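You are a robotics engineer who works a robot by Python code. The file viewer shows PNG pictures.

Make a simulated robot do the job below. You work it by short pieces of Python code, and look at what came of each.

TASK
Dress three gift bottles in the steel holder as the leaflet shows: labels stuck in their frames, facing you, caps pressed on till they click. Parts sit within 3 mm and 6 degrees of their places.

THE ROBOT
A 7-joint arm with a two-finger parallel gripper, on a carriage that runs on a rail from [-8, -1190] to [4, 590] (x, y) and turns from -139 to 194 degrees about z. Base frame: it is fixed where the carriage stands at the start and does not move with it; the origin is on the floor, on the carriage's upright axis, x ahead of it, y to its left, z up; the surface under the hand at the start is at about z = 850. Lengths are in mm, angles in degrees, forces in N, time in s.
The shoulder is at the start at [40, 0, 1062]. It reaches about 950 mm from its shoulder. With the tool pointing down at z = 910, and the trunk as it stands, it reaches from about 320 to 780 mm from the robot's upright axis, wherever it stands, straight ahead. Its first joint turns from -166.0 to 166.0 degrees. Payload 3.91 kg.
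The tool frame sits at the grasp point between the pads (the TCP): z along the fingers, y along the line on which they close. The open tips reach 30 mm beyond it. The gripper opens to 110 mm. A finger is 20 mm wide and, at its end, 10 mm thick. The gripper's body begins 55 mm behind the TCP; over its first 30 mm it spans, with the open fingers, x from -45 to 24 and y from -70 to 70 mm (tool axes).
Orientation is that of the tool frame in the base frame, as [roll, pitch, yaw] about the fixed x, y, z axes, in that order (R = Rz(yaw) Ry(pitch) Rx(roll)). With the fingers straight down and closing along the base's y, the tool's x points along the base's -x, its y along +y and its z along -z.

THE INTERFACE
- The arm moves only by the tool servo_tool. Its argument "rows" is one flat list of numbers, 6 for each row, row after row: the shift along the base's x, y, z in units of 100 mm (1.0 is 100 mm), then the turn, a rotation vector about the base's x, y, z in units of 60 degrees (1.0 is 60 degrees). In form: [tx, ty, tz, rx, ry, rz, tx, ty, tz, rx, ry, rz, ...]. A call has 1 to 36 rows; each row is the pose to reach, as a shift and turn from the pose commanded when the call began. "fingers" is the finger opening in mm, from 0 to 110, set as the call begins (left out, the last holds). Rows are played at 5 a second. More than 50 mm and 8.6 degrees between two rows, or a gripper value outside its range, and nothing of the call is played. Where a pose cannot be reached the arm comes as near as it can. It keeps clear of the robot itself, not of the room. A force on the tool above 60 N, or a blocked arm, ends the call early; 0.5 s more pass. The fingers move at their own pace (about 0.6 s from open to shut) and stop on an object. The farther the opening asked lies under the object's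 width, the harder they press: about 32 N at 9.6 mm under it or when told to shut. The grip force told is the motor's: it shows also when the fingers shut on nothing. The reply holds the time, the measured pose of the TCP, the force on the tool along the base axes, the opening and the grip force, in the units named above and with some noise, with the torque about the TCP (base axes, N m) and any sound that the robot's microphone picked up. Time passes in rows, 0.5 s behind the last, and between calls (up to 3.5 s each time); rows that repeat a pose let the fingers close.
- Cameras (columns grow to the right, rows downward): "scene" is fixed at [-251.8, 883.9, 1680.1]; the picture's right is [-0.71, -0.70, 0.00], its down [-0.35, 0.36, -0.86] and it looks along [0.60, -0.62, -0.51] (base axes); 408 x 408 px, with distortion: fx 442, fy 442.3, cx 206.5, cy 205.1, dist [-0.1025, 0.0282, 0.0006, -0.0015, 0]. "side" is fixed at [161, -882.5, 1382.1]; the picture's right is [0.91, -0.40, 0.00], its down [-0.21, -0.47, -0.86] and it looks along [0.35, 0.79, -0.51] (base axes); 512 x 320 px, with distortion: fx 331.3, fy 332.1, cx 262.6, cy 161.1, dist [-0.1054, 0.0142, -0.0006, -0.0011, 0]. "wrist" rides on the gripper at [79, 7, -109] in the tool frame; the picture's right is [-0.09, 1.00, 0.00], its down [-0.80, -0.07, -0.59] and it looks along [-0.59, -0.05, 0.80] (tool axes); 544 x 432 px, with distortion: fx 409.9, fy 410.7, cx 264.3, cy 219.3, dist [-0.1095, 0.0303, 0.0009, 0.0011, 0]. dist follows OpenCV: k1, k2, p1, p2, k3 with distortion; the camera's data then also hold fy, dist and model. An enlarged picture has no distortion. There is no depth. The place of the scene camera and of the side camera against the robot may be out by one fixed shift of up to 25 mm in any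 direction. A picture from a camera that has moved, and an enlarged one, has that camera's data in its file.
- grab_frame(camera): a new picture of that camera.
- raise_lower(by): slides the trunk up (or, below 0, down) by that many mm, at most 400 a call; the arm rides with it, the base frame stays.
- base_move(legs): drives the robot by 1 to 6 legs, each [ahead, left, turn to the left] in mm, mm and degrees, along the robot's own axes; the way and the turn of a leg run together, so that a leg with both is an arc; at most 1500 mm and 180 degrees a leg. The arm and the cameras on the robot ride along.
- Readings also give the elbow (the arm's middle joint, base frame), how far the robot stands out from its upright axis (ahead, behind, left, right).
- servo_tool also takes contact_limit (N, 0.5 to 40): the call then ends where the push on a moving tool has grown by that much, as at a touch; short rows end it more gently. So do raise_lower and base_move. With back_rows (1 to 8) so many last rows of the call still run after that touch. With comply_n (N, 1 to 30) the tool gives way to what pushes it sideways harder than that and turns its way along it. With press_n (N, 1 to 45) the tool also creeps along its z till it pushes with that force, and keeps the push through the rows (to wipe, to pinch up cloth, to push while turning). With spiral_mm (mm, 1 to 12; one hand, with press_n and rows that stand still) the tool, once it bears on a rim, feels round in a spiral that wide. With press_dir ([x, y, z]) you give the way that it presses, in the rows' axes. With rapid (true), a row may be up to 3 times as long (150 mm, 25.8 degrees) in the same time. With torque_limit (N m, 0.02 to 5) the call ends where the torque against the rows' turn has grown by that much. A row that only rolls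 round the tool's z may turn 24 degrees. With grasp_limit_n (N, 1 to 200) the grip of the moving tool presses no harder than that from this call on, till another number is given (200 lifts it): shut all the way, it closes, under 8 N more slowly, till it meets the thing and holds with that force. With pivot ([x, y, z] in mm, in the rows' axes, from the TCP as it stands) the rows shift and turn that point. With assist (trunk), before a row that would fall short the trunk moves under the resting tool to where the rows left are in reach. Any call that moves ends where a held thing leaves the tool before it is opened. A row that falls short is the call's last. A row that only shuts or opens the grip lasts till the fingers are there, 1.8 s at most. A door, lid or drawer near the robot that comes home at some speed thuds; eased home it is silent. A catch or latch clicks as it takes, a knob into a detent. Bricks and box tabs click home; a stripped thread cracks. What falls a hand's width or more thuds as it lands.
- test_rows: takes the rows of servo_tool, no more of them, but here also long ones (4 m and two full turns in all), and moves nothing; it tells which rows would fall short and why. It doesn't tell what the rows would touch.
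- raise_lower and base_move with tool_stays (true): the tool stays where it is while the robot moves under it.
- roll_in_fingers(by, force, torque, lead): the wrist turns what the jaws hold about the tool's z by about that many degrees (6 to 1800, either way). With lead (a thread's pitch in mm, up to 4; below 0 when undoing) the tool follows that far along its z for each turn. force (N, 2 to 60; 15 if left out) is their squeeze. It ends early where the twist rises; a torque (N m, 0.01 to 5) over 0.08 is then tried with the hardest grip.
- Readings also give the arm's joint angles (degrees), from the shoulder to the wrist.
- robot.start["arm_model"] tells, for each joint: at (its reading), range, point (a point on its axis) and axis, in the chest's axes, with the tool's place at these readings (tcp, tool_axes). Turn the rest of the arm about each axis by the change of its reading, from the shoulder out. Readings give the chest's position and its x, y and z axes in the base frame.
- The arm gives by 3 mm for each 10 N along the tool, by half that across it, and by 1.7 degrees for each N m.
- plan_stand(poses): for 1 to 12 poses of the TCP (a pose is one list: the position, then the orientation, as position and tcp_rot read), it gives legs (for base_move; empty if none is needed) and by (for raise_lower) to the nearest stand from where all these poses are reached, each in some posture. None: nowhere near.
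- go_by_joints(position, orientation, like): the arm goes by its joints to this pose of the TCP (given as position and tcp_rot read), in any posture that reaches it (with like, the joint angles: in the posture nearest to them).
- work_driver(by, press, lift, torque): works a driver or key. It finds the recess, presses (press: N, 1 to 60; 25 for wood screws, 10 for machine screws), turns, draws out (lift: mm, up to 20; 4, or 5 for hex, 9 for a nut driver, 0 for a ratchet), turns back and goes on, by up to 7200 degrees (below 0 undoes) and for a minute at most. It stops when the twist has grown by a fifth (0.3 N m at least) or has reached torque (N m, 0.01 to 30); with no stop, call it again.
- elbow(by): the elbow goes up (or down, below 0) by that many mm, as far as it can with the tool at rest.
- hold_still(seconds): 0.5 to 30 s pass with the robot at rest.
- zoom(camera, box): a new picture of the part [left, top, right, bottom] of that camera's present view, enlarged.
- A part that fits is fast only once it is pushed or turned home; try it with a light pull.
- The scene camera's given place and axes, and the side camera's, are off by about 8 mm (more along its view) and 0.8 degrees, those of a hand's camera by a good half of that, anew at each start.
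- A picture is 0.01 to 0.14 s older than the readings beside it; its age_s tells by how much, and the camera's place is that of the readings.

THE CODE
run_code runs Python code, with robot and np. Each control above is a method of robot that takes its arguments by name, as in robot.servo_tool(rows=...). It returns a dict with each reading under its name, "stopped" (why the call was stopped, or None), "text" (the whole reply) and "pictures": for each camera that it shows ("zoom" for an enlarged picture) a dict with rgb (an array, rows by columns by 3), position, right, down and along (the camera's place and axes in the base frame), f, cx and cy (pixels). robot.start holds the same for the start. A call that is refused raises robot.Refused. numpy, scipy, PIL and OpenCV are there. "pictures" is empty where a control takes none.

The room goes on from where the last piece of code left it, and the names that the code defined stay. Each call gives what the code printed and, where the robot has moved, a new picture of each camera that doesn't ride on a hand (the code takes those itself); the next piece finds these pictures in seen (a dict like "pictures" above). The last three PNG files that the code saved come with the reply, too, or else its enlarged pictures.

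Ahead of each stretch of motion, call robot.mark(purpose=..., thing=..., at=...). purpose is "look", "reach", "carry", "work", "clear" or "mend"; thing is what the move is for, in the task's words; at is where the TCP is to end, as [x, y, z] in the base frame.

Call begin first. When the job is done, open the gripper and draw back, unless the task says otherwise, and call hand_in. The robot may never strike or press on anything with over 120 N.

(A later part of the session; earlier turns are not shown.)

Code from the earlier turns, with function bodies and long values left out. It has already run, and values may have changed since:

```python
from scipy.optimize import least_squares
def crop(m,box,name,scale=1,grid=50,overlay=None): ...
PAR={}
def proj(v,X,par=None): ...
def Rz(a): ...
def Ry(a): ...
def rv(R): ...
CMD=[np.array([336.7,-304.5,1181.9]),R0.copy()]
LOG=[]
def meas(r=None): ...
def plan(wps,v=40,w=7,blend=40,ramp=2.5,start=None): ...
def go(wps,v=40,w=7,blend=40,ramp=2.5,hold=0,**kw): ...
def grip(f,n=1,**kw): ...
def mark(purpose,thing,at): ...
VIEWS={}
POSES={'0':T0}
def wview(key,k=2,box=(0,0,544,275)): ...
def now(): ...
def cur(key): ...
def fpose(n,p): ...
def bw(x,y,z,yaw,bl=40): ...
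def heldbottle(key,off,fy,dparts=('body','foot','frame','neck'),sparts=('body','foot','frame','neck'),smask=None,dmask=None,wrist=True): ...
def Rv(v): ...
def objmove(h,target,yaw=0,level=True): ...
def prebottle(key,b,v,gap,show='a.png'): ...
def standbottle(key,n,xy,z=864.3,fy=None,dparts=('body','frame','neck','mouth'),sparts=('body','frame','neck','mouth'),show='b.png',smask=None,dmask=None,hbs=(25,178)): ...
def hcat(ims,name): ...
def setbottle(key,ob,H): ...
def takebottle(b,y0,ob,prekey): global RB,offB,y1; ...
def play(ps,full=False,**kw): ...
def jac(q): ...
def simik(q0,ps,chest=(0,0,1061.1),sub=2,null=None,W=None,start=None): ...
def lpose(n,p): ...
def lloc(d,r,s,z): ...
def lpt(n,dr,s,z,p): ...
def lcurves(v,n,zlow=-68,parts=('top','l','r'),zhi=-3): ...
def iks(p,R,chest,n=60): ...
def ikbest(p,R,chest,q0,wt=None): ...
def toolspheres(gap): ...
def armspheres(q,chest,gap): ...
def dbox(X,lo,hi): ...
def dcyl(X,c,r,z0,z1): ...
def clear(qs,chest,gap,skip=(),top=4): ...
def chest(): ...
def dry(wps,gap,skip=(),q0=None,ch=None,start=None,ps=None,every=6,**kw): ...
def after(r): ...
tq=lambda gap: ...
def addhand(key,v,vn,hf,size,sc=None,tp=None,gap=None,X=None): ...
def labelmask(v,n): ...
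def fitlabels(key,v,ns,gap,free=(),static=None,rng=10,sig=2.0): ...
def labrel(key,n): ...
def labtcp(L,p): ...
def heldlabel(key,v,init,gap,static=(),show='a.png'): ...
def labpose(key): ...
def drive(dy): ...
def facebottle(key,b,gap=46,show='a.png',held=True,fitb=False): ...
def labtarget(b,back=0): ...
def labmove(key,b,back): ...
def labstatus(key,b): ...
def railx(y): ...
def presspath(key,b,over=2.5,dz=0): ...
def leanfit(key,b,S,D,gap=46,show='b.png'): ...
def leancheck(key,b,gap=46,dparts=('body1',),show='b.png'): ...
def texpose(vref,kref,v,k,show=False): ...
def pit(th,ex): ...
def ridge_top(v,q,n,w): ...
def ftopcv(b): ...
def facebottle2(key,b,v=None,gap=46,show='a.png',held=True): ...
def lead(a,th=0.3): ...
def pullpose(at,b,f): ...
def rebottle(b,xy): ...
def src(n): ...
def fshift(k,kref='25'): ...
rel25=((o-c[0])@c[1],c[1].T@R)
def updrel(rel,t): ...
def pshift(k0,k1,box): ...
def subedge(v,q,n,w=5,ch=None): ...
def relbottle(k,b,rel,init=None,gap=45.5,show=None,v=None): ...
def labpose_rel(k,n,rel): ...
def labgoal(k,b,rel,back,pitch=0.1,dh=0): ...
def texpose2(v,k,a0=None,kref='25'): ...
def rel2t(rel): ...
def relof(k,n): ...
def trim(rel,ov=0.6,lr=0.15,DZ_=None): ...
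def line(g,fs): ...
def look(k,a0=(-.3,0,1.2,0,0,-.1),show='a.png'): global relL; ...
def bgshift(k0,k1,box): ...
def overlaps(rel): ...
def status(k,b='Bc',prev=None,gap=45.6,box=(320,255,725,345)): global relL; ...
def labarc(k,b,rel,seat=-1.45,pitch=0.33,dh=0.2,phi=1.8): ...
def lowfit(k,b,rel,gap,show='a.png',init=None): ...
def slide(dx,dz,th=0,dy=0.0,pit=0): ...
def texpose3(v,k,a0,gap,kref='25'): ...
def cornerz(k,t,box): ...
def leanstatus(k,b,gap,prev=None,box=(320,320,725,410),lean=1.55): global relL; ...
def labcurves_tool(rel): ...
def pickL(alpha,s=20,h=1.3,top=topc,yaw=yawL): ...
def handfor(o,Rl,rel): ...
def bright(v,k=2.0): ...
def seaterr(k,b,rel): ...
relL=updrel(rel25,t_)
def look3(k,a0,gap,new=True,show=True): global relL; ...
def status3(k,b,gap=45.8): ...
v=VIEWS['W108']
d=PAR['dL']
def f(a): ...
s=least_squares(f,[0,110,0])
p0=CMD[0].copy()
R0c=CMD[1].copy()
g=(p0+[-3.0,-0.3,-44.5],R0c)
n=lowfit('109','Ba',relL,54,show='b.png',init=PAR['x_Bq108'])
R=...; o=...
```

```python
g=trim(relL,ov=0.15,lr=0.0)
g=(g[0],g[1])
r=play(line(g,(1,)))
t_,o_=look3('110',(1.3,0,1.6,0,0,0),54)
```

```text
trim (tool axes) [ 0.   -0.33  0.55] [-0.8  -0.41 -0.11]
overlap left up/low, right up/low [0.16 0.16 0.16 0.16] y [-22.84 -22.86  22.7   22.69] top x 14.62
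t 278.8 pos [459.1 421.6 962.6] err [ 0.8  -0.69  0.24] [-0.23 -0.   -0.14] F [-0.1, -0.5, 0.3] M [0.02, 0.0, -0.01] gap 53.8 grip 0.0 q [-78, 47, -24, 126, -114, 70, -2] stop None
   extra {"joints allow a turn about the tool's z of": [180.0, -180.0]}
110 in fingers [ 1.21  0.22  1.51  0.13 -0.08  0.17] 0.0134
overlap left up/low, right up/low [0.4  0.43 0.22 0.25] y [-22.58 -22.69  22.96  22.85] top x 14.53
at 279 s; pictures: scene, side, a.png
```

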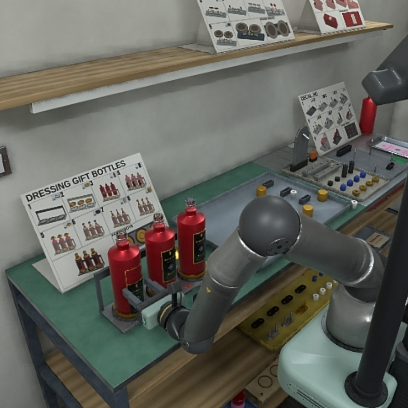

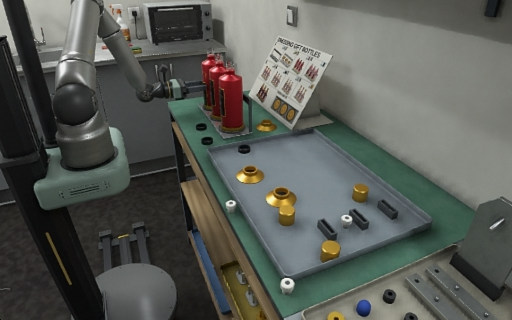

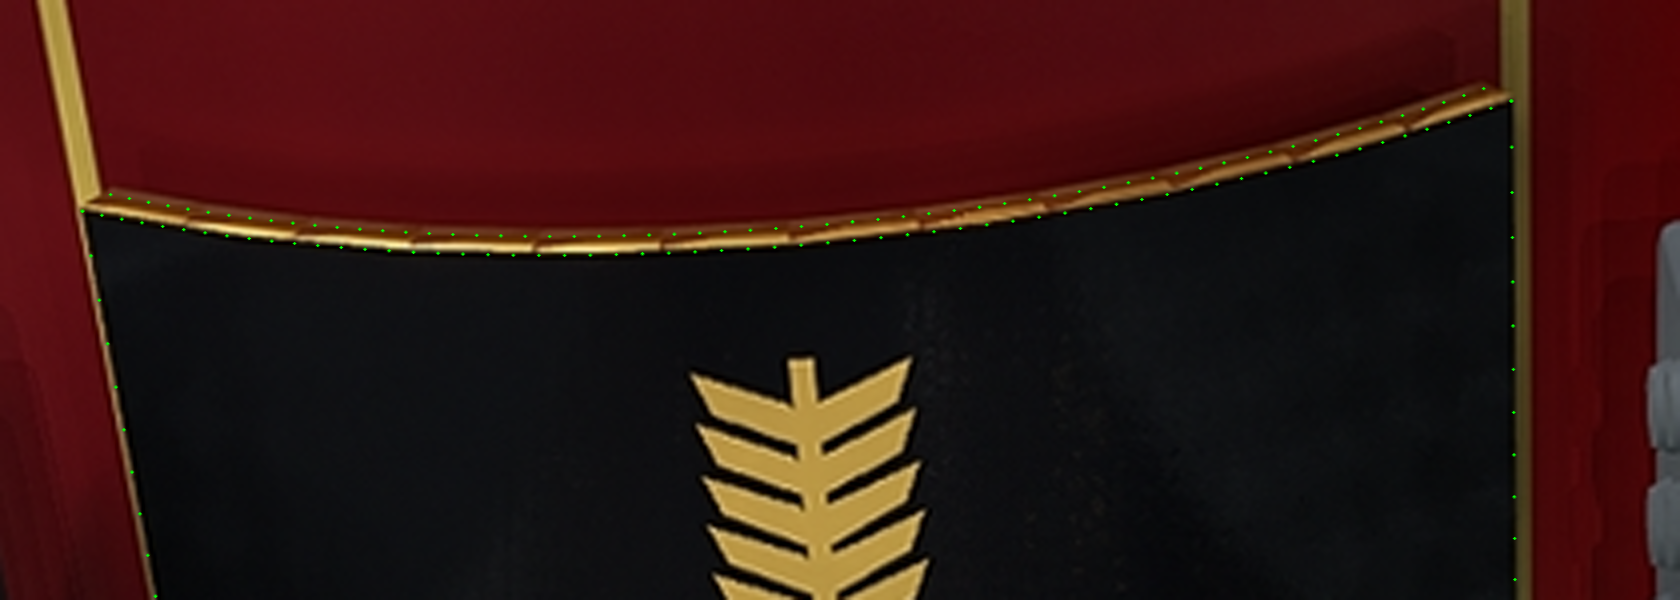

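```python
r=grip(42,2,grasp_limit_n=5)
t_,o_=look3('111',t_,46)
n=lowfit('111','Ba',relL,46,show=None,init=PAR['x_Bq109'])
```

```text
t 280.3 pos [459.2 421.4 962.7] err [ 0.9  -0.89  0.34] [-0.23  0.   -0.34] F [0.3, 0.2, -0.5] M [0.01, 0.02, 0.01] gap 45.4 grip 6.2 q [-78, 47, -24, 126, -114, 70, -2] stop None
   extra {'mean force': [0.03, 0.11, 0.16], "joints allow a turn about the tool's z of": [180.0, -180.0]}
111 in fingers [ 1.12  0.01  1.45  0.11 -0.08  0.17] 0.017
overlap left up/low, right up/low [0.46 0.49 0.29 0.31] y [-22.79 -22.9   22.75  22.64] top x 14.44
111 bottle [522.   420.39 865.64   0.06   0.17] frame [179.57] label top vs place [  0.68   0.25 -41.71] bottom [  0.23   0.1  -41.7 ] rot [-0.09  0.26 -1.57]
   tips radius (right,left up; right,left low) [41.11 40.17 41.25 40.14] tip centre vs place [  1.     0.14 -56.15]
at 280 s; pictures: scene, side, a.png
```

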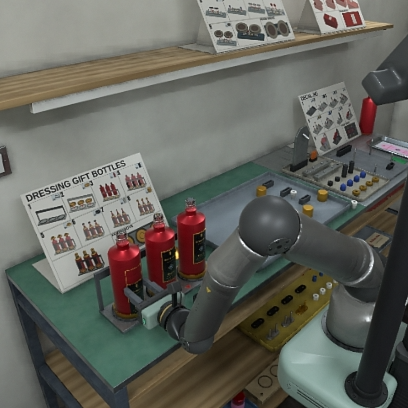

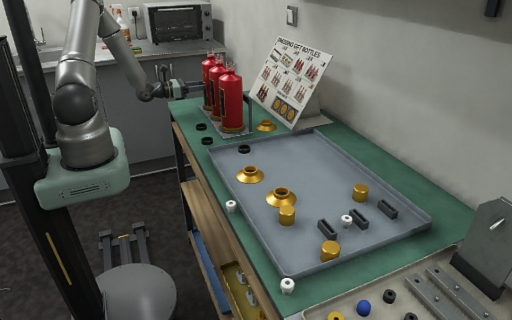

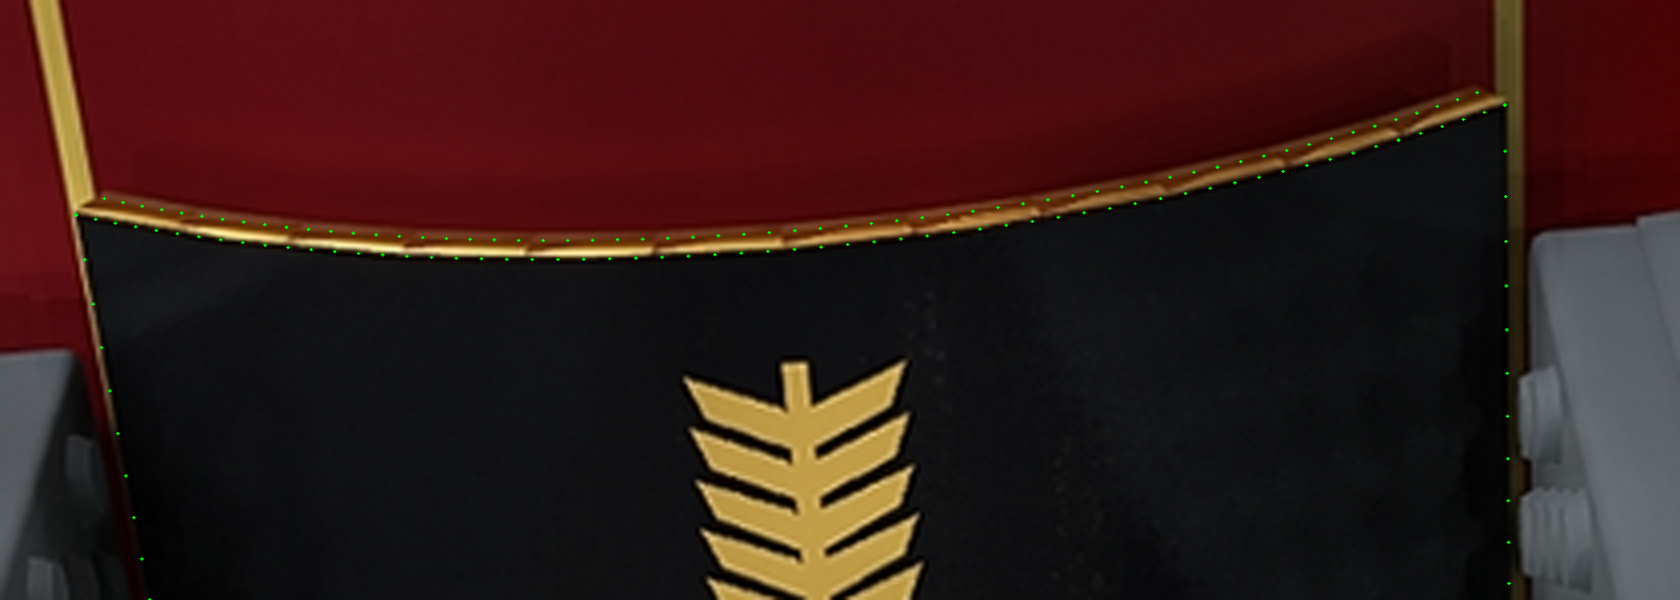

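```python
PAR['fBq111']=PAR['fBa'].copy()
g=labgoal('111','Ba',relL,back=2.2,pitch=0.45,dh=-0.1); print(g[0]-CMD[0],rv(g[1]@CMD[1].T))
p0=CMD[0].copy(); R0c=CMD[1].copy()
mark('mend','label',g[0]+[4,0,0])
ps=[(p0+[-1,0,2.5],R0c)]
ps+=plan([(p0+[-14,0,20],R0c,10),(g[0]+[-12,0,0],g[1],7),g],v=11,ramp=1.5,start=ps[-1])
print([np.round(a[0],1).tolist() for a in ps])
r=play(ps)
status3('112','Ba')
```

```text
[-2.83 -0.89 41.71] [0.1  0.18 1.41]
[[457.3, 422.3, 964.9], [455.5, 422.3, 967.3], [450.0, 422.3, 974.7], [445.7, 422.2, 982.8], [443.9, 421.9, 991.8], [444.4, 421.5, 1001.0], [452.4, 421.4, 1004.1], [455.5, 421.4, 1004.1]]
t 282.2 pos [ 455.9  419.7 1003.3] err [ 0.43 -1.7  -0.77] [-0.08 -0.26 -0.34] F [-1.3, -0.3, 0.8] M [0.0, -0.02, -0.03] gap 45.4 grip 6.4 q [-79, 40, -26, 128, -116, 69, -5] stop None
   extra {"joints allow a turn about the tool's z of": [190.0, -180.0]}
112 in fingers [ 1.14  0.01  1.42  0.14 -0.07  0.16] 0.0089
overlap left up/low, right up/low [0.5  0.52 0.31 0.33] y [-22.79 -22.9   22.75  22.64] top x 14.46
112 tips up/low [3.3  1.89 3.32 1.88] label top [2.1  1.77 0.87] bottom [1.98 1.87 1.17] top h 152.81 rel rot [ 0.24  0.06 -0.64]
label - seat [-3.23 -1.1   0.3 ] [ 0.24  0.06 -0.04] bottle [521.12 421.21 864.97   0.03   0.27]
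at 282 s; pictures: scene, side, b.png
```

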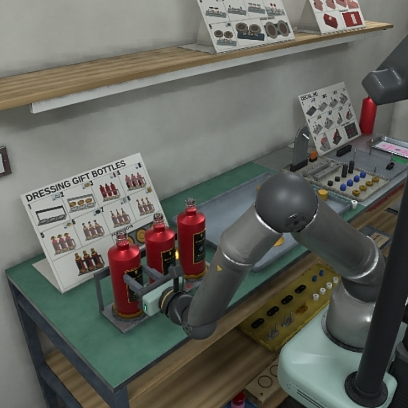

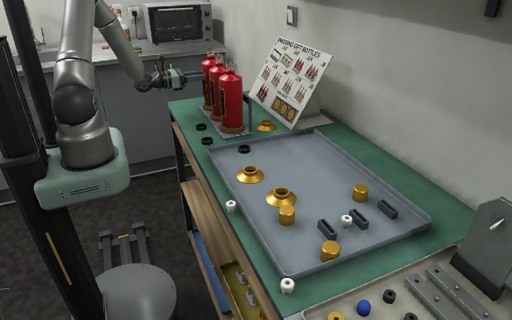

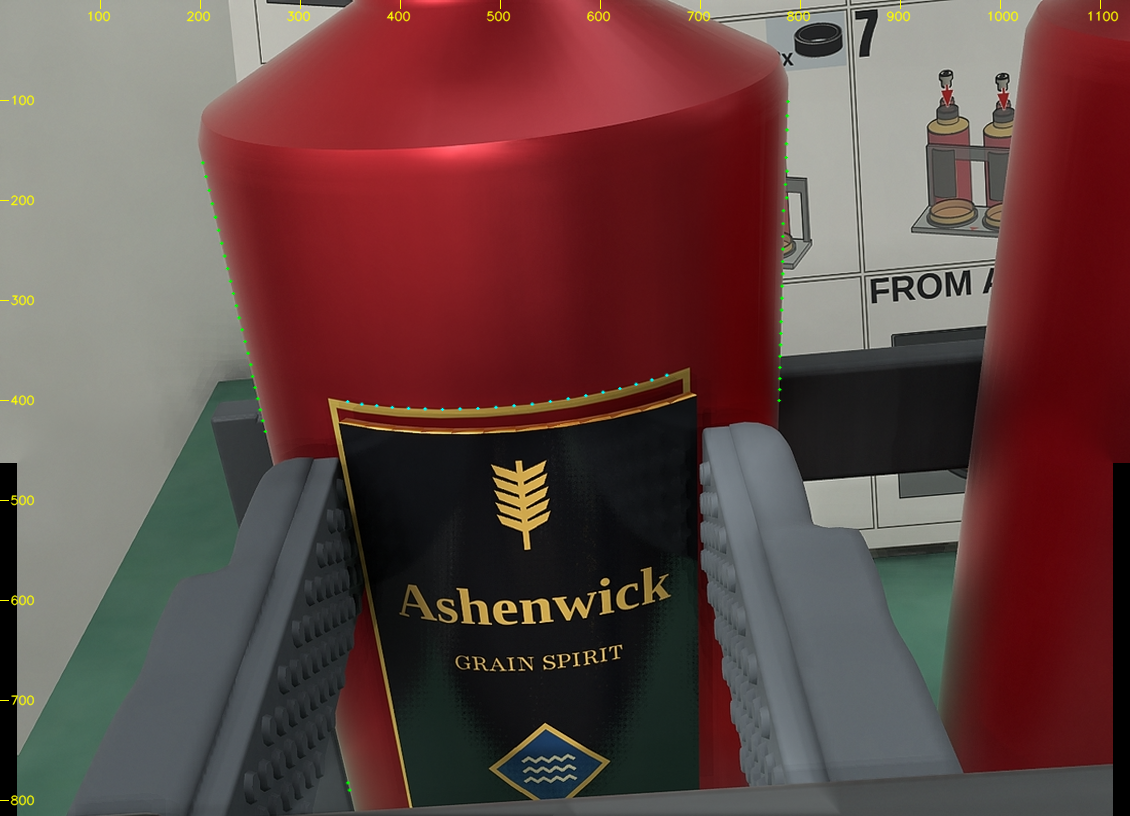

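```python
p0=CMD[0].copy(); R0c=CMD[1].copy()
Q=Ry(0.22); tip=R0c@np.array([0,0,30.])
g=(p0+[1.2,0.7,-0.1]+tip-Q@tip,Q@R0c)
r=play(line(g,(0.6,1)))
status3('113','Ba')
```

```text
t 283.1 pos [ 457.4  421.3 1005.1] err [ 0.73 -0.8   1.01] [-0.14  0.02 -0.04] F [-0.1, 0.3, -1.1] M [-0.03, 0.0, 0.02] gap 45.4 grip 6.6 q [-79, 40, -26, 128, -117, 68, -6] stop None
   extra {"joints allow a turn about the tool's z of": [190.0, -170.0]}
113 in fingers [ 1.14  0.01  1.41  0.13 -0.06  0.16] 0.008
overlap left up/low, right up/low [0.51 0.53 0.32 0.34] y [-22.79 -22.9   22.75  22.64] top x 14.46
113 tips up/low [1.81 1.96 2.02 2.09] label top [0.58 0.88 0.89] bottom [1.38 1.97 1.93] top h 153.35 rel rot [ 0.14  0.64 -0.33]
label - seat [-2.34  0.14  0.77] [0.14 0.64 0.27] bottle [521.8  421.07 865.1    0.03   0.16]
at 283 s; pictures: scene, side, b.png
```

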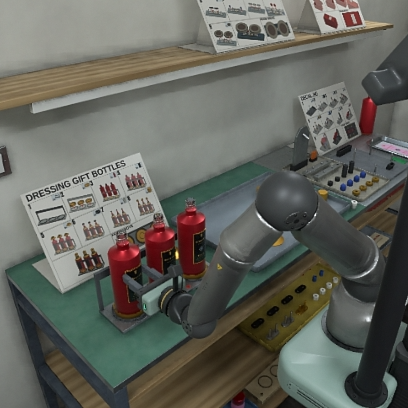

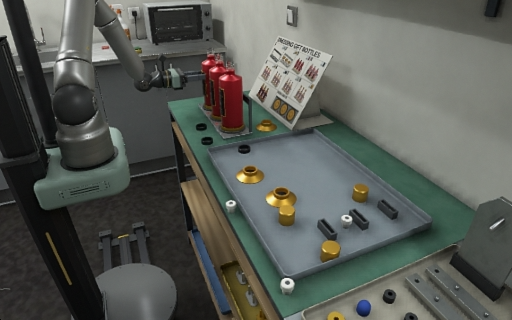

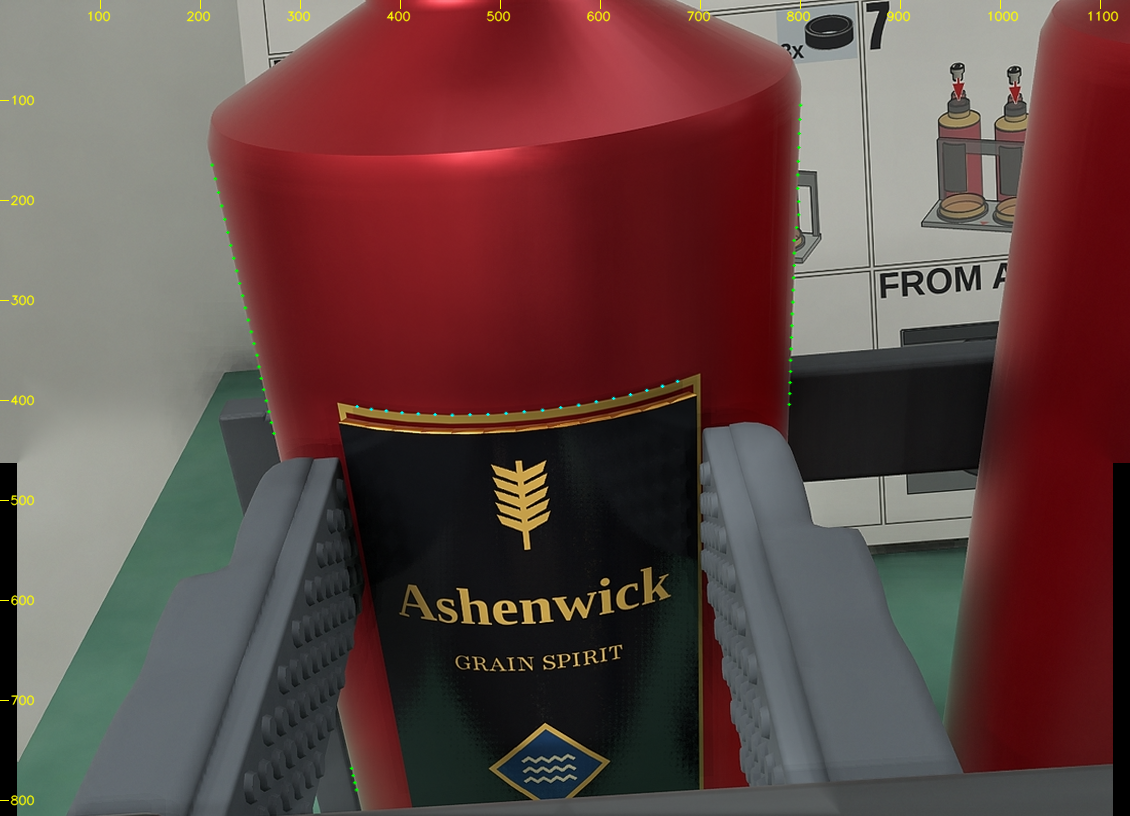

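```python
p0=CMD[0].copy(); R0c=CMD[1].copy()
mark('work','label',p0+[3.3,0,0])
r=play([(p0+[d_,0,0],R0c) for d_ in (1.5,2.7,3.3,3.3,3.3)],grasp_limit_n=2)
status3('114','Ba')
```

```text
t 284.2 pos [ 460.2  420.5 1004.1] err [ 0.23 -1.6   0.01] [-0.13  0.02 -0.14] F [-1.1, 1.1, -0.4] M [-0.01, -0.01, -0.02] gap 45.8 grip 3.6 q [-79, 40, -26, 128, -117, 68, -6] stop None
   extra {'mean force': [-1.14, 0.12, -0.58], "joints allow a turn about the tool's z of": [190.0, -180.0]}
114 in fingers [1.15 0.01 1.41 0.13 0.08 0.16] 0.0082
overlap left up/low, right up/low [0.53 0.5  0.35 0.32] y [-22.79 -22.9   22.75  22.64] top x 14.47
114 tips up/low [-0.12 -0.09  0.03  0.  ] label top [-1.32 -1.47 -1.12] bottom [-0.99 -0.9  -0.51] top h 152.89 rel rot [ 0.15  0.34 -0.38]
label - seat [0.01 0.05 0.33] [0.15 0.34 0.22] bottle [522.1  420.89 864.91   0.03   0.31]
at 284 s; pictures: scene, side, b.png
```

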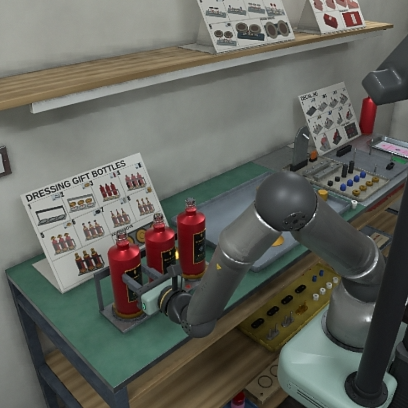

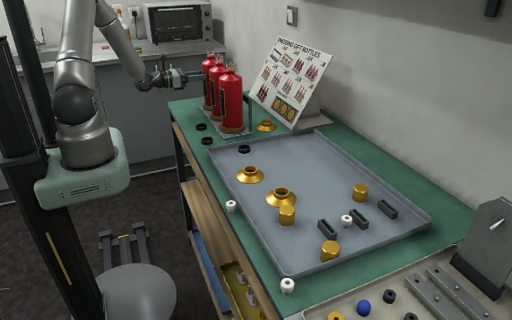

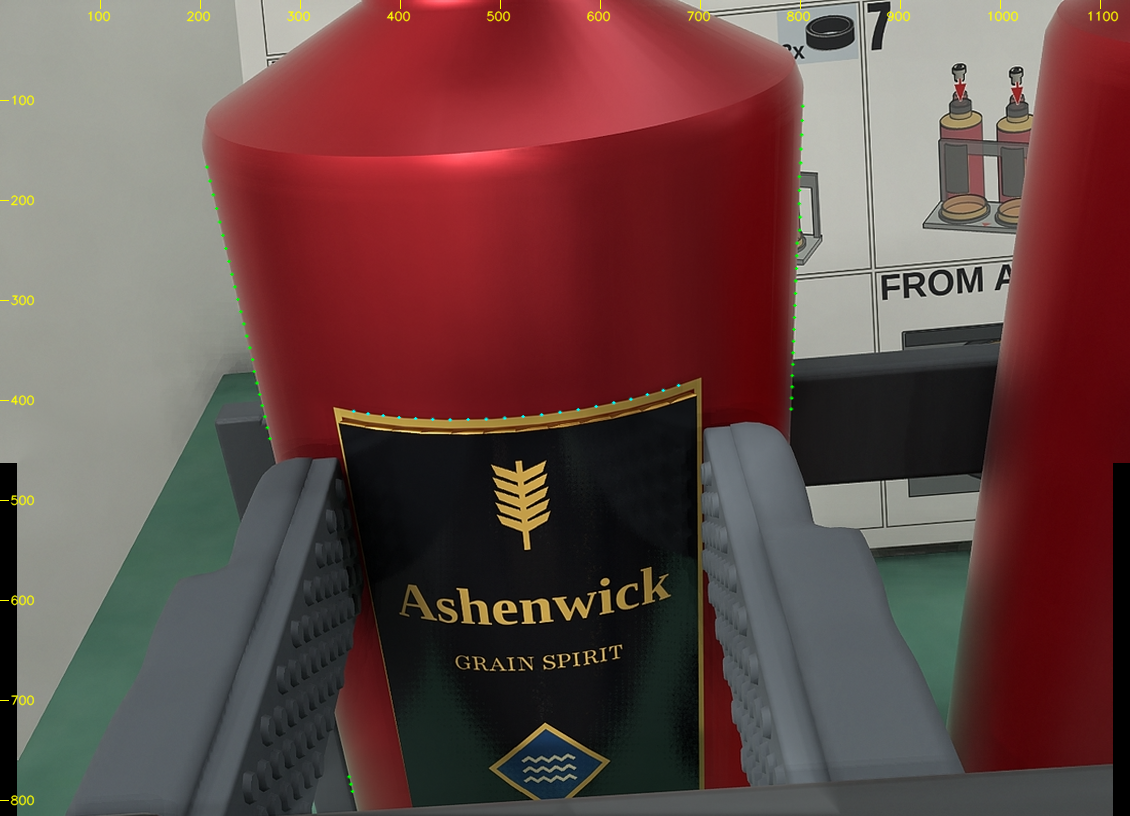

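```python
mark('clear','label',CMD[0]+[-40,0,0])
r=grip(54,2)
v=wview('115',3,(95,0,450,260)); crop(v,[0,0,3000,3000],'a.png',1,100)
t2,e2=texpose3(v,'115',rel2t(relL),54); r115=updrel(rel25,t2); n=relbottle('115','Ba',r115,gap=54); seaterr('115','Ba',r115)
```

```text
t 285.0 pos [ 460.4  422.  1004. ] err [ 0.43 -0.1  -0.09] [-0.14  0.02  0.06] F [-0.1, 0.0, -0.4] M [-0.02, 0.0, -0.03] gap 53.8 grip 0.0 q [-79, 40, -26, 128, -117, 68, -6] stop None
   extra {'mean force': [-0.36, 0.02, 0.15], "joints allow a turn about the tool's z of": [190.0, -180.0]}
115 tips up/low [1.26 2.07 1.41 2.15] label top [ -2.29 -16.51  -8.41] bottom [67.73 63.22 70.23] top h 56.04 rel rot [ 16.01 -54.48   3.58]
label - seat [ 59.24  -0.28 -92.39] [ 15.75 -54.57   4.03] bottle [521.25 421.01 864.93   0.02   0.31]
at 285 s; pictures: scene, side, a.png
```

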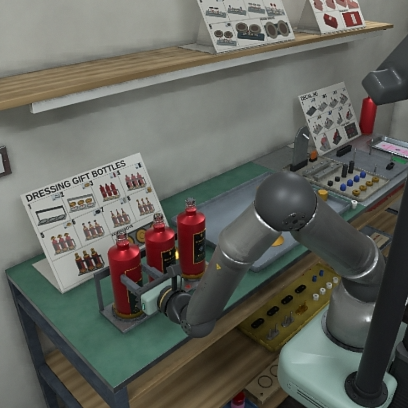

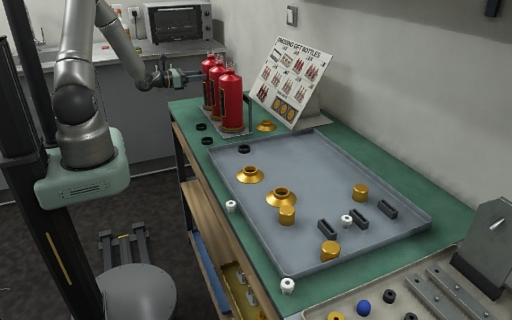

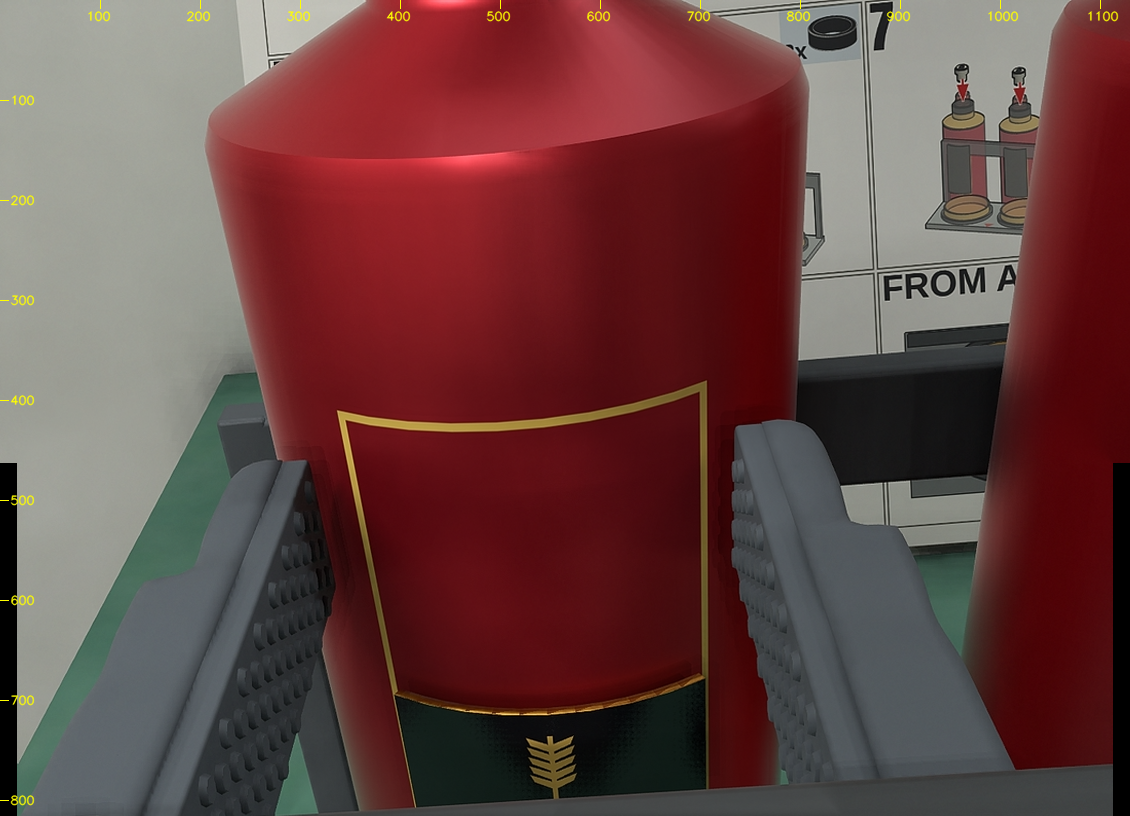

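```python
for i,(c_,r_) in enumerate(LOG):
    if r_['time_s']>95:
        p,R=meas(r_)
        if p[1]>100 and p[2]>940 and p[0]>410: print(i,r_['time_s'],'cmd',np.round(c_[0],1),'F',r_['force'],'mean',r_.get('mean force'),'gap',r_['finger_gap'],'g',r_['gripper_force'],r_['stopped'] or '')
print({k:np.round(POSES[k][0][:3] if not isinstance(POSES[k][0],tuple) else POSES[k][0][0],1).tolist() for k in list(POSES)[-2:]} if False else '')
```

```text
46 104.2 cmd [ 455.4  192.3 1004.5] F [0.5, 0.3, -0.8] mean None gap 45.5 g 7.8 
47 106.1 cmd [ 467.4  192.3 1008.2] F [-3.8, 0.1, 0.5] mean [-4.49, 0.58, 0.78] gap 45.5 g 8.4 
48 107.5 cmd [ 469.8  192.3 1008.1] F [-12.7, -1.9, 0.1] mean [-12.31, -0.95, 0.95] gap 45.5 g 7.6 
49 109.4 cmd [ 456.5  192.4 1004.5] F [0.5, 0.0, -1.0] mean [0.25, 0.0, 0.04] gap 45.6 g 7.4 
50 111.2 cmd [ 460.1  192.3 1003.9] F [-0.4, 0.3, -0.4] mean [-1.61, -0.29, 0.43] gap 45.7 g 7.7 
51 112.5 cmd [ 457.4  192.3 1003.9] F [-0.6, 0.7, -0.2] mean [0.14, -0.08, -0.22] gap 45.5 g 7.4 
52 115.1 cmd [ 468.7  192.3 1007. ] F [-11.7, 0.6, 1.0] mean [-11.23, -0.14, 0.47] gap 45.8 g 7.5 
53 117.2 cmd [ 457.3  192.4 1003.5] F [-0.3, -0.5, -0.6] mean [-0.24, -0.12, -0.25] gap 45.4 g 8.2 
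54 118.5 cmd [ 430.   192.7 1003.8] F [0.1, 0.6, -0.2] mean None gap 45.4 g 7.6 
55 122.4 cmd [ 469.2  192.2 1007.2] F [-10.2, -0.2, -0.6] mean [-11.47, 0.14, -0.02] gap 45.6 g 6.5 
56 124.7 cmd [ 457.6  192.3 1004.2] F [-0.1, 0.3, -0.6] mean [-0.06, 0.24, -0.23] gap 45.4 g 6.2 
57 127.3 cmd [ 457.9  192.1 1004.6] F [0.1, -0.1, -0.1] mean None gap 45.6 g 3.9 
58 129.4 cmd [ 461.   192.9 1005.1] F [1.0, -0.1, -0.3] mean [0.02, 0.23, -0.36] gap 45.6 g 3.8 
59 130.9 cmd [ 461.6  192.5 1004.9] F [-0.7, 0.3, -0.3] mean [-0.88, 0.74, -0.2] gap 45.9 g 4.1 
60 132.6 cmd [ 461.   192.5 1004.9] F [-0.6, 0.2, -0.5] mean [-0.58, 0.89, -0.75] gap 45.9 g 3.7 
61 134.3 cmd [ 460.5  192.5 1004.9] F [1.5, 1.8, 0.1] mean [0.89, 1.13, 0.0] gap 45.9 g 4.1 
62 134.9 cmd [ 460.5  192.5 1004.9] F [-0.3, 0.5, -0.4] mean [0.09, 0.54, -0.01] gap 53.5 g 0.1 
63 136.3 cmd [ 425.   192.5 1004.9] F [0.1, 0.0, -0.1] mean None gap 53.5 g 0.1 
64 138.5 cmd [458.7 192.2 962.8] F [-0.3, -0.7, -0.6] mean None gap 51.4 g 0.1 
65 139.2 cmd [459.7 192.5 962.5] F [0.1, 0.2, 0.5] mean None gap 51.4 g 0.1 
66 139.6 cmd [459.9 191.8 962.5] F [0.0, -0.3, -0.3] mean None gap 51.4 g 0.0 
67 139.9 cmd [459.4 191.9 962.5] F [0.6, 0.2, 0.2] mean None gap 51.4 g 0.0 
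68 140.3 cmd [459.  191.9 962.5] F [0.4, 0.2, -0.1] mean None gap 51.4 g 0.0 
69 140.8 cmd [459.8 192.  962.5] F [-0.1, -0.6, -0.9] mean None gap 51.4 g 0.0 
70 142.4 cmd [459.7 192.1 962.5] F [0.2, 0.0, 0.7] mean None gap 51.4 g 0.1 
71 143.1 cmd [459.4 192.3 960.5] F [-0.3, 0.3, 0.0] mean None gap 51.4 g 0.1 
72 144.6 cmd [459.1 192.3 960.5] F [0.0, -0.8, -0.4] mean None gap 51.4 g 0.1 
73 145.1 cmd [459.5 192.3 961.2] F [-0.2, -0.4, 0.1] mean None gap 51.4 g 0.1 
74 145.7 cmd [459.6 192.2 958.2] F [0.6, -0.3, -0.2] mean None gap 51.4 g 0.1 
75 146.3 cmd [459.6 192.2 955.2] F [1.1, 0.0, 0.6] mean None gap 51.4 g 0.0 
76 146.7 cmd [459.6 192.2 952.2] F [-0.2, 0.1, 0.2] mean None gap 51.4 g 0.0 
77 147.2 cmd [459.6 192.2 949.2] F [0.4, 0.9, -0.1] mean None gap 51.4 g 0.0 
78 148.6 cmd [459.6 192.2 949.2] F [-0.7, 0.4, 0.8] mean [0.2, -0.07, -0.01] gap 45.6 g 6.2 
79 150.5 cmd [456.8 191.9 991.2] F [0.0, 0.2, 0.5] mean None gap 45.6 g 6.3 
80 153.5 cmd [467.6 191.7 993.9] F [-7.8, 0.5, -0.6] mean [-7.6, 0.17, -0.7] gap 45.6 g 6.2 
81 155.0 cmd [462.  191.7 991.6] F [-0.7, 0.9, 0.7] mean [-0.71, 0.85, 0.24] gap 45.6 g 6.3 
82 156.5 cmd [457.7 191.8 991.1] F [0.3, -0.5, -0.4] mean [-0.22, -0.08, 0.18] gap 45.6 g 6.6 
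83 158.0 cmd [459.7 192.2 949.9] F [-0.6, 1.1, 0.6] mean None gap 45.6 g 6.9 
84 158.7 cmd [460.5 192.2 948.9] F [0.1, 0.0, 1.4] mean None gap 45.6 g 6.8 
85 159.2 cmd [460.5 192.2 948.9] F [-0.2, 0.6, -0.1] mean [-0.01, 0.31, 0.4] gap 50.5 g 0.2 
87 163.1 cmd [459.3 190.9 957.9] F [-5.1, 0.5, -2.3] mean [-5.28, 0.95, -2.61] gap 33.6 g 0.8 
88 164.1 cmd [453.8 191.4 955.9] F [0.6, 0.3, 0.6] mean None gap 33.7 g 0.0 
89 164.7 cmd [453.8 191.4 955.9] F [-0.6, 0.2, 0.1] mean [0.13, -0.19, -0.19] gap 51.5 g 0.0 
90 165.6 cmd [460.2 192.4 955.8] F [-0.1, -0.1, 0.6] mean None gap 51.5 g 0.1 
91 166.6 cmd [460.2 192.4 955.8] F [-0.4, 0.6, 0.8] mean [-0.03, -0.02, 0.27] gap 45.7 g 7.0 
92 167.9 cmd [457.2 192.7 956.4] F [0.0, 0.6, -0.4] mean [0.21, -0.04, 0.28] gap 45.7 g 7.3 
93 168.7 cmd [457.2 192.7 956.4] F [0.5, 0.0, -0.1] mean [0.18, -0.28, 0.07] gap 45.1 g 16.2 
94 170.6 cmd [455.8 190.9 997.4] F [0.6, -0.4, -0.3] mean None gap 45.1 g 15.7 
95 173.8 cmd [ 469.3  190.7 1000.1] F [-13.9, 0.2, 1.3] mean [-13.42, -0.17, 0.49] gap 45.1 g 15.7 
96 175.3 cmd [461.4 190.7 997.9] F [-1.1, 0.6, -0.9] mean [-1.36, 0.45, -0.35] gap 45.1 g 15.7 
97 176.8 cmd [458.8 190.7 997.7] F [0.4, 0.4, 0.0] mean [0.03, 0.0, -0.17] gap 45.1 g 15.3 
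98 179.4 cmd [456.8 191.2 997.8] F [0.2, 0.0, -0.6] mean None gap 45.6 g 4.1 
99 181.5 cmd [460.8 191.6 998.8] F [-1.1, 0.0, -0.7] mean [-1.25, -0.2, 0.18] gap 45.6 g 4.9 
100 182.6 cmd [460.3 191.6 998.8] F [-0.4, 0.1, 0.7] mean [-1.04, -0.05, 0.12] gap 45.6 g 5.0 
101 183.7 cmd [459.8 191.6 998.8] F [-0.2, -0.4, -0.1] mean [-0.77, 0.58, -0.44] gap 45.6 g 4.8 
102 184.8 cmd [459.3 191.6 998.8] F [0.3, 0.1, 0.2] mean [0.09, -0.4, -0.15] gap 45.6 g 4.7 
103 187.3 cmd [457.2 191.4 997.3] F [-0.1, 0.0, -0.3] mean None gap 45.3 g 17.2 
104 192.0 cmd [ 468.6  191.5 1000.6] F [-12.5, -2.0, -0.2] mean [-12.3, -1.13, -0.66] gap 45.3 g 17.5 
105 192.6 cmd [ 465.9  191.4 1000.7] F [-4.4, 1.0, -0.6] mean None gap 45.3 g 17.1 
106 193.6 cmd [ 465.9  191.4 1000.7] F [-0.6, 0.5, 0.0] mean [-0.47, -0.17, 0.0] gap 58.3 g 0.1 
107 195.5 cmd [ 425.   191.5 1003.4] F [0.5, 0.8, 0.5] mean None gap 53.1 g 0.1 
112 211.4 cmd [ 455.6  307.4 1004.1] F [-0.1, -1.5, 0.6] mean None gap 45.8 g 5.9 
113 212.7 cmd [ 460.1  307.4 1004.1] F [-0.2, 0.1, -1.0] mean [-1.07, 0.41, -0.26] gap 46.1 g 3.9 
114 213.5 cmd [ 460.1  307.4 1004.1] F [-0.2, 0.2, -0.8] mean [-0.18, -0.02, 0.1] gap 54.1 g 0.1 
130 250.7 cmd [ 456.6  192.1 1005. ] F [-0.9, -0.1, -0.7] mean None gap 45.5 g 5.5 
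131 251.4 cmd [ 458.9  192.6 1005.3] F [-0.1, -0.4, -0.1] mean None gap 45.5 g 5.2 
132 252.5 cmd [ 462.   192.6 1005.3] F [-0.4, 0.1, 0.4] mean [-0.34, 0.01, -0.06] gap 45.7 g 3.4 
133 253.2 cmd [ 462.8  192.6 1005.3] F [-2.3, 0.2, 1.6] mean [-1.76, 0.12, 1.13] gap 45.7 g 4.1 
134 254.0 cmd [ 462.8  192.6 1005.3] F [-0.5, -0.2, 0.3] mean [-1.03, 0.28, 0.46] gap 54.1 g 0.0 
135 255.0 cmd [ 432.   192.6 1003. ] F [-0.4, 0.0, 0.5] mean None gap 54.1 g 0.1 
141 273.6 cmd [ 456.4  422.  1006.6] F [-0.4, -0.2, -0.7] mean None gap 45.7 g 3.7 
142 274.7 cmd [ 459.9  421.8 1006.6] F [0.1, -0.7, 0.7] mean [-0.03, 0.14, -0.08] gap 45.7 g 3.8 
143 275.4 cmd [ 460.7  421.8 1006.6] F [-0.9, -0.2, -0.4] mean [-1.49, -0.45, 0.09] gap 46.2 g 3.5 
144 276.2 cmd [ 460.7  421.8 1006.6] F [0.1, 0.0, 0.6] mean [-0.34, -0.07, -0.02] gap 53.8 g 0.1 
145 278.3 cmd [457.7 421.5 962.1] F [0.0, -0.7, -0.5] mean None gap 53.8 g 0.0 
146 278.8 cmd [458.3 422.3 962.4] F [-0.1, -0.5, 0.3] mean None gap 53.8 g 0.0 
147 280.3 cmd [458.3 422.3 962.4] F [0.3, 0.2, -0.5] mean [0.03, 0.11, 0.16] gap 45.4 g 6.2 
148 282.2 cmd [ 455.5  421.4 1004.1] F [-1.3, -0.3, 0.8] mean None gap 45.4 g 6.4 
149 283.1 cmd [ 456.7  422.1 1004.1] F [-0.1, 0.3, -1.1] mean None gap 45.4 g 6.6 
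150 284.2 cmd [ 460.   422.1 1004.1] F [-1.1, 1.1, -0.4] mean [-1.14, 0.12, -0.58] gap 45.8 g 3.6 
151 285.0 cmd [ 460.   422.1 1004.1] F [-0.1, 0.0, -0.4] mean [-0.36, 0.02, 0.15] gap 53.8 g 0.0
at 285 s; pictures: none, as the robot has not moved
```

```python
v=VIEWS['W115']; c=cur('115')
crop(v,[370,650,730,816],'a.png',4.5,20)
def rimlabel(k,px):
    v=VIEWS['W'+k]; c=cur(k); d=PAR['dL']
    def f(a):
        s=np.array([1.,-1]); X=lloc(d,d[0],s,0*s)@Rz(a[2]).T+[a[0],a[1],PAR['x_Bq'+k][2]+ztop]
        return (proj(v,X)-px).ravel()
    s=least_squares(f,[488,421,0]); X=np.array([s.x[0],s.x[1],PAR['x_Bq'+k][2]+ztop]); print(k,s.x,np.round(s.fun,1),'in tool',(X-c[0])@c[1],'yaw rel',s.x[2]-np.degrees(np.arctan2(c[1][1,2],c[1][0,2])))
    return s.x
ztop=110.8
rimlabel('108',np.array([(393.3,710.7),(702.2,693.2)]))
```

```text
108 [488.12 420.85  -2.2 ] [-0. -0.  0. -0.] in tool [-30.34   0.1   27.45] yaw rel -0.9950365075304792
at 285 s; pictures: a.png
```

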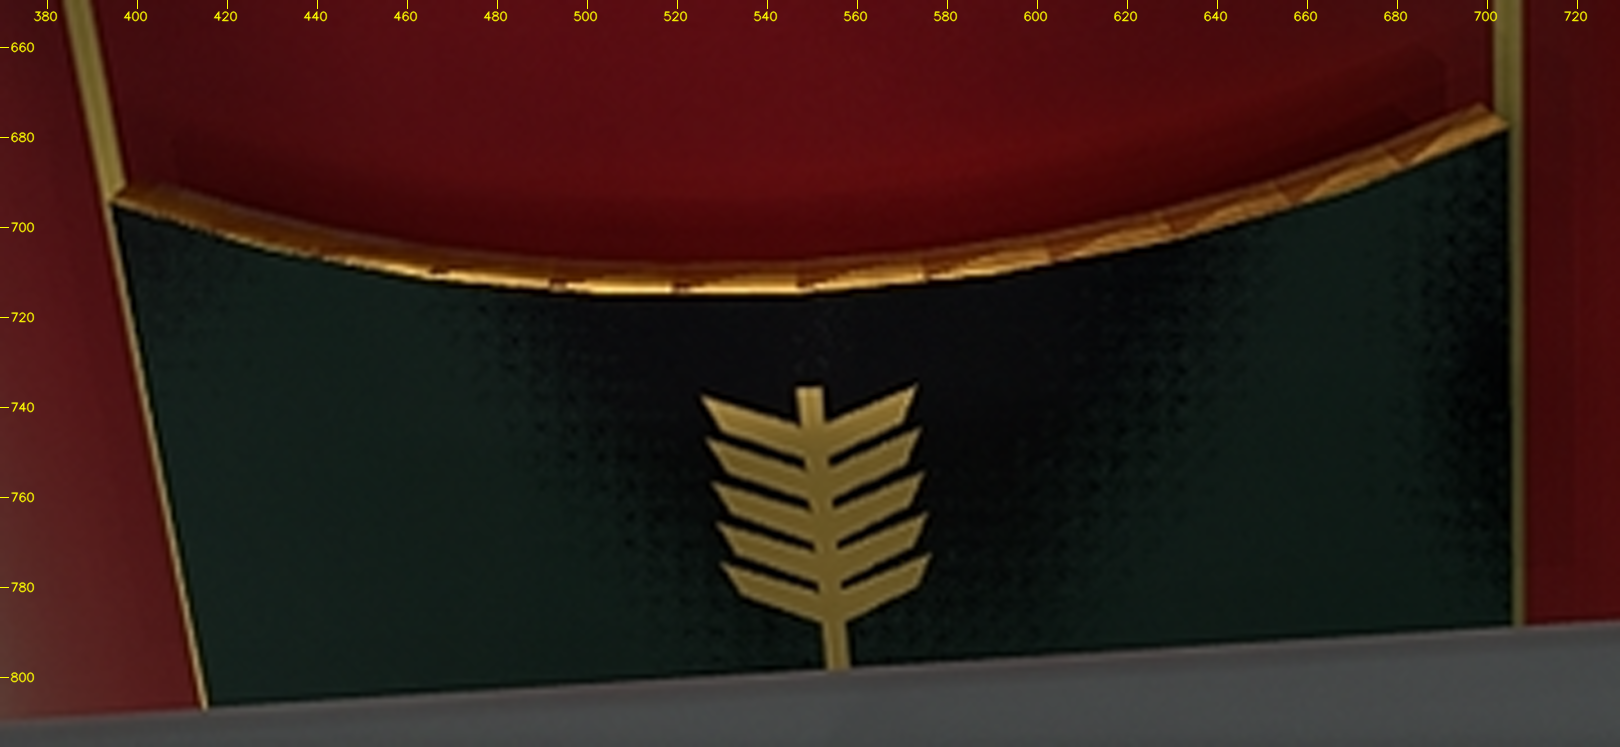

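```python
a=rimlabel('115',np.array([(394.3,694.7),(705,678.2)]))
c=cur('115'); X=np.array([a[0],a[1],PAR['x_Bq115'][2]+ztop]); Xt=(X-c[0])@c[1]; yr=a[2]-np.degrees(np.arctan2(c[1][1,2],c[1][0,2]))
Q=Rz(0.85*yr)@Ry(0.0); R0c=CMD[1].copy(); p0=CMD[0].copy()
tipgoal=p0+R0c@Xt+np.array([0.2,0,-19.0]); g=(tipgoal-Q@R0c@np.array([0,0,30.]),Q@R0c); print(g[0]-p0,rv(Q))
mark('mend','label',g[0])
r=go([(np.r_[g[0][:2],p0[2]-14],g[1],8),g],v=14,ramp=1.5)
t_,o_=look3('116',(5.7,0,1.6,0,0,0),54)
```

```text
115 [487.69 421.25  -1.77] [-0.1 -0.   0.1 -0. ] in tool [-27.85   0.57  27.86] yaw rel -1.25002487595393
[ -2.31  -0.01 -46.82] [ 0.    0.   -1.06]
t 286.4 pos [459.4 422.4 957.4] err [1.73 0.31 0.13] [-0.09 -0.17 -0.18] F [0.1, -0.3, 0.4] M [-0.02, 0.01, 0.01] gap 53.8 grip 0.0 q [-78, 48, -25, 126, -115, 69, -1] stop None
   extra {"joints allow a turn about the tool's z of": [180.0, -180.0]}
116 in fingers [ 5.51  0.33  1.18 -0.01  0.22 -0.07] 0.0136
overlap left up/low, right up/low [0.71 0.63 0.64 0.56] y [-22.51 -22.54  23.03  23.  ] top x 18.83
at 286 s; pictures: scene, side, a.png
```

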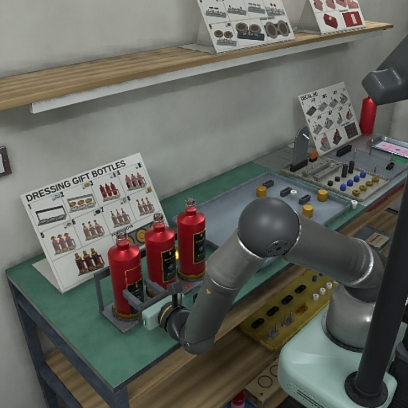

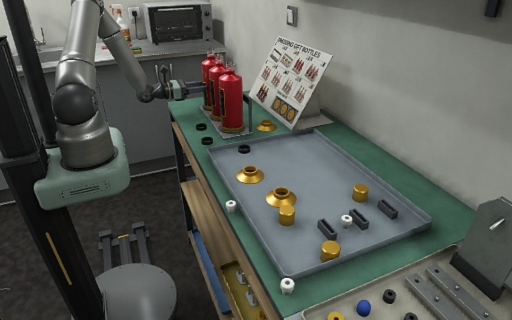

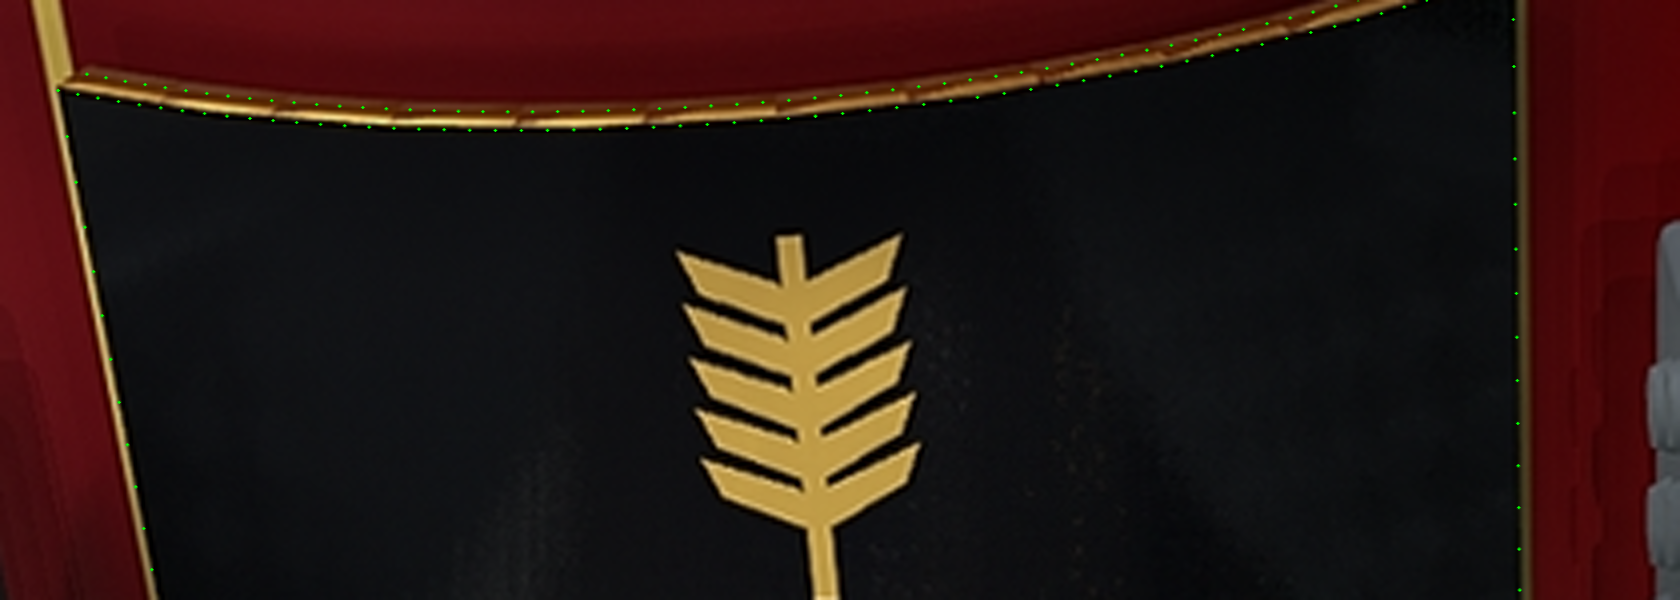

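```python
r=grip(42,2,grasp_limit_n=5)
t_,o_=look3('117',t_,46,show=False)
assert 44.5<r['finger_gap']<47 and -0.3<o_.min() and o_.max()<0.95
n=lowfit('117','Ba',relL,46,show=None,init=PAR['x_Bq111']); PAR['fBq117']=PAR['fBa'].copy()
g=labgoal('117','Ba',relL,back=2.0,pitch=0.45,dh=-0.2); g=(g[0]+[0.5,0.6,0],g[1]); print(g[0]-CMD[0],rv(g[1]@CMD[1].T))
p0=CMD[0].copy(); R0c=CMD[1].copy()
mark('mend','label',g[0]+[4,0,0])
ps=[(p0+[-1,0,2.5],R0c)]
ps+=plan([(p0+[-42,0,24],R0c,12),(g[0]+[-38,0,0],g[1],10),(g[0]+[-8,0,0],g[1],0)],v=16,ramp=1.5,start=ps[-1])
ps=ps[:-1]+[(g[0]+[-6,0,0],g[1]),(g[0]+[-1.5,0,0],g[1]),g]
print([np.round(a[0],1).tolist() for a in ps])
r=play(ps)
status3('118','Ba')
```

```text
t 287.3 pos [459.3 422.4 957.4] err [1.63 0.31 0.13] [-0.09 -0.17 -0.18] F [-0.3, 0.5, 0.3] M [0.0, -0.01, 0.01] gap 45.9 grip 3.9 q [-78, 48, -24, 126, -115, 69, -1] stop None
   extra {'mean force': [0.02, 0.05, -0.13], "joints allow a turn about the tool's z of": [180.0, -180.0]}
117 in fingers [5.65 0.03 1.19 0.02 0.29 0.1 ] 0.0175
overlap left up/low, right up/low [0.72 0.62 0.62 0.52] y [-22.8  -22.89  22.74  22.65] top x 18.97
117 bottle [522.39 420.9  865.64   0.11  -0.19] frame [179.61] label top vs place [  0.4    0.39 -42.17] bottom [ -0.52   0.48 -42.16] rot [ 0.04  0.55 -1.24]
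   tips radius (right,left up; right,left low) [40.94 40.44 41.22 40.64] tip centre vs place [  0.83   0.32 -61.15]
[-2.02 -0.28 41.91] [-0.04 -0.1   1.03]
[[456.7, 422.1, 959.8], [452.7, 422.1, 961.8], [440.9, 422.1, 968.0], [429.1, 422.1, 974.2], [418.6, 422.1, 982.1], [418.1, 421.9, 994.8], [429.9, 421.8, 999.2], [443.2, 421.8, 999.2], [449.6, 421.8, 999.2], [454.1, 421.8, 999.2], [455.6, 421.8, 999.2]]
t 290.0 pos [456.2 421.3 999.9] err [ 0.55 -0.51  0.72] [-0.08  0.02 -0.21] F [-0.8, -0.8, 0.3] M [0.02, 0.01, -0.01] gap 45.9 grip 3.7 q [-79, 41, -26, 128, -116, 68, -5] stop None
   extra {"joints allow a turn about the tool's z of": [190.0, -180.0]}
118 in fingers [5.67 0.03 1.16 0.03 0.31 0.1 ] 0.0108
overlap left up/low, right up/low [0.75 0.64 0.64 0.53] y [-22.8  -22.89  22.74  22.65] top x 18.99
118 tips up/low [2.63 2.85 2.82 2.98] label top [1.69 2.2  2.01] bottom [1.94 2.59 2.43] top h 152.52 rel rot [ 0.1   0.23 -0.68]
label - seat [-3.65  0.39 -0.01] [ 0.1   0.23 -0.08] bottle [521.7  420.62 865.26   0.01   0.18]
at 290 s; pictures: scene, side, b.png
```

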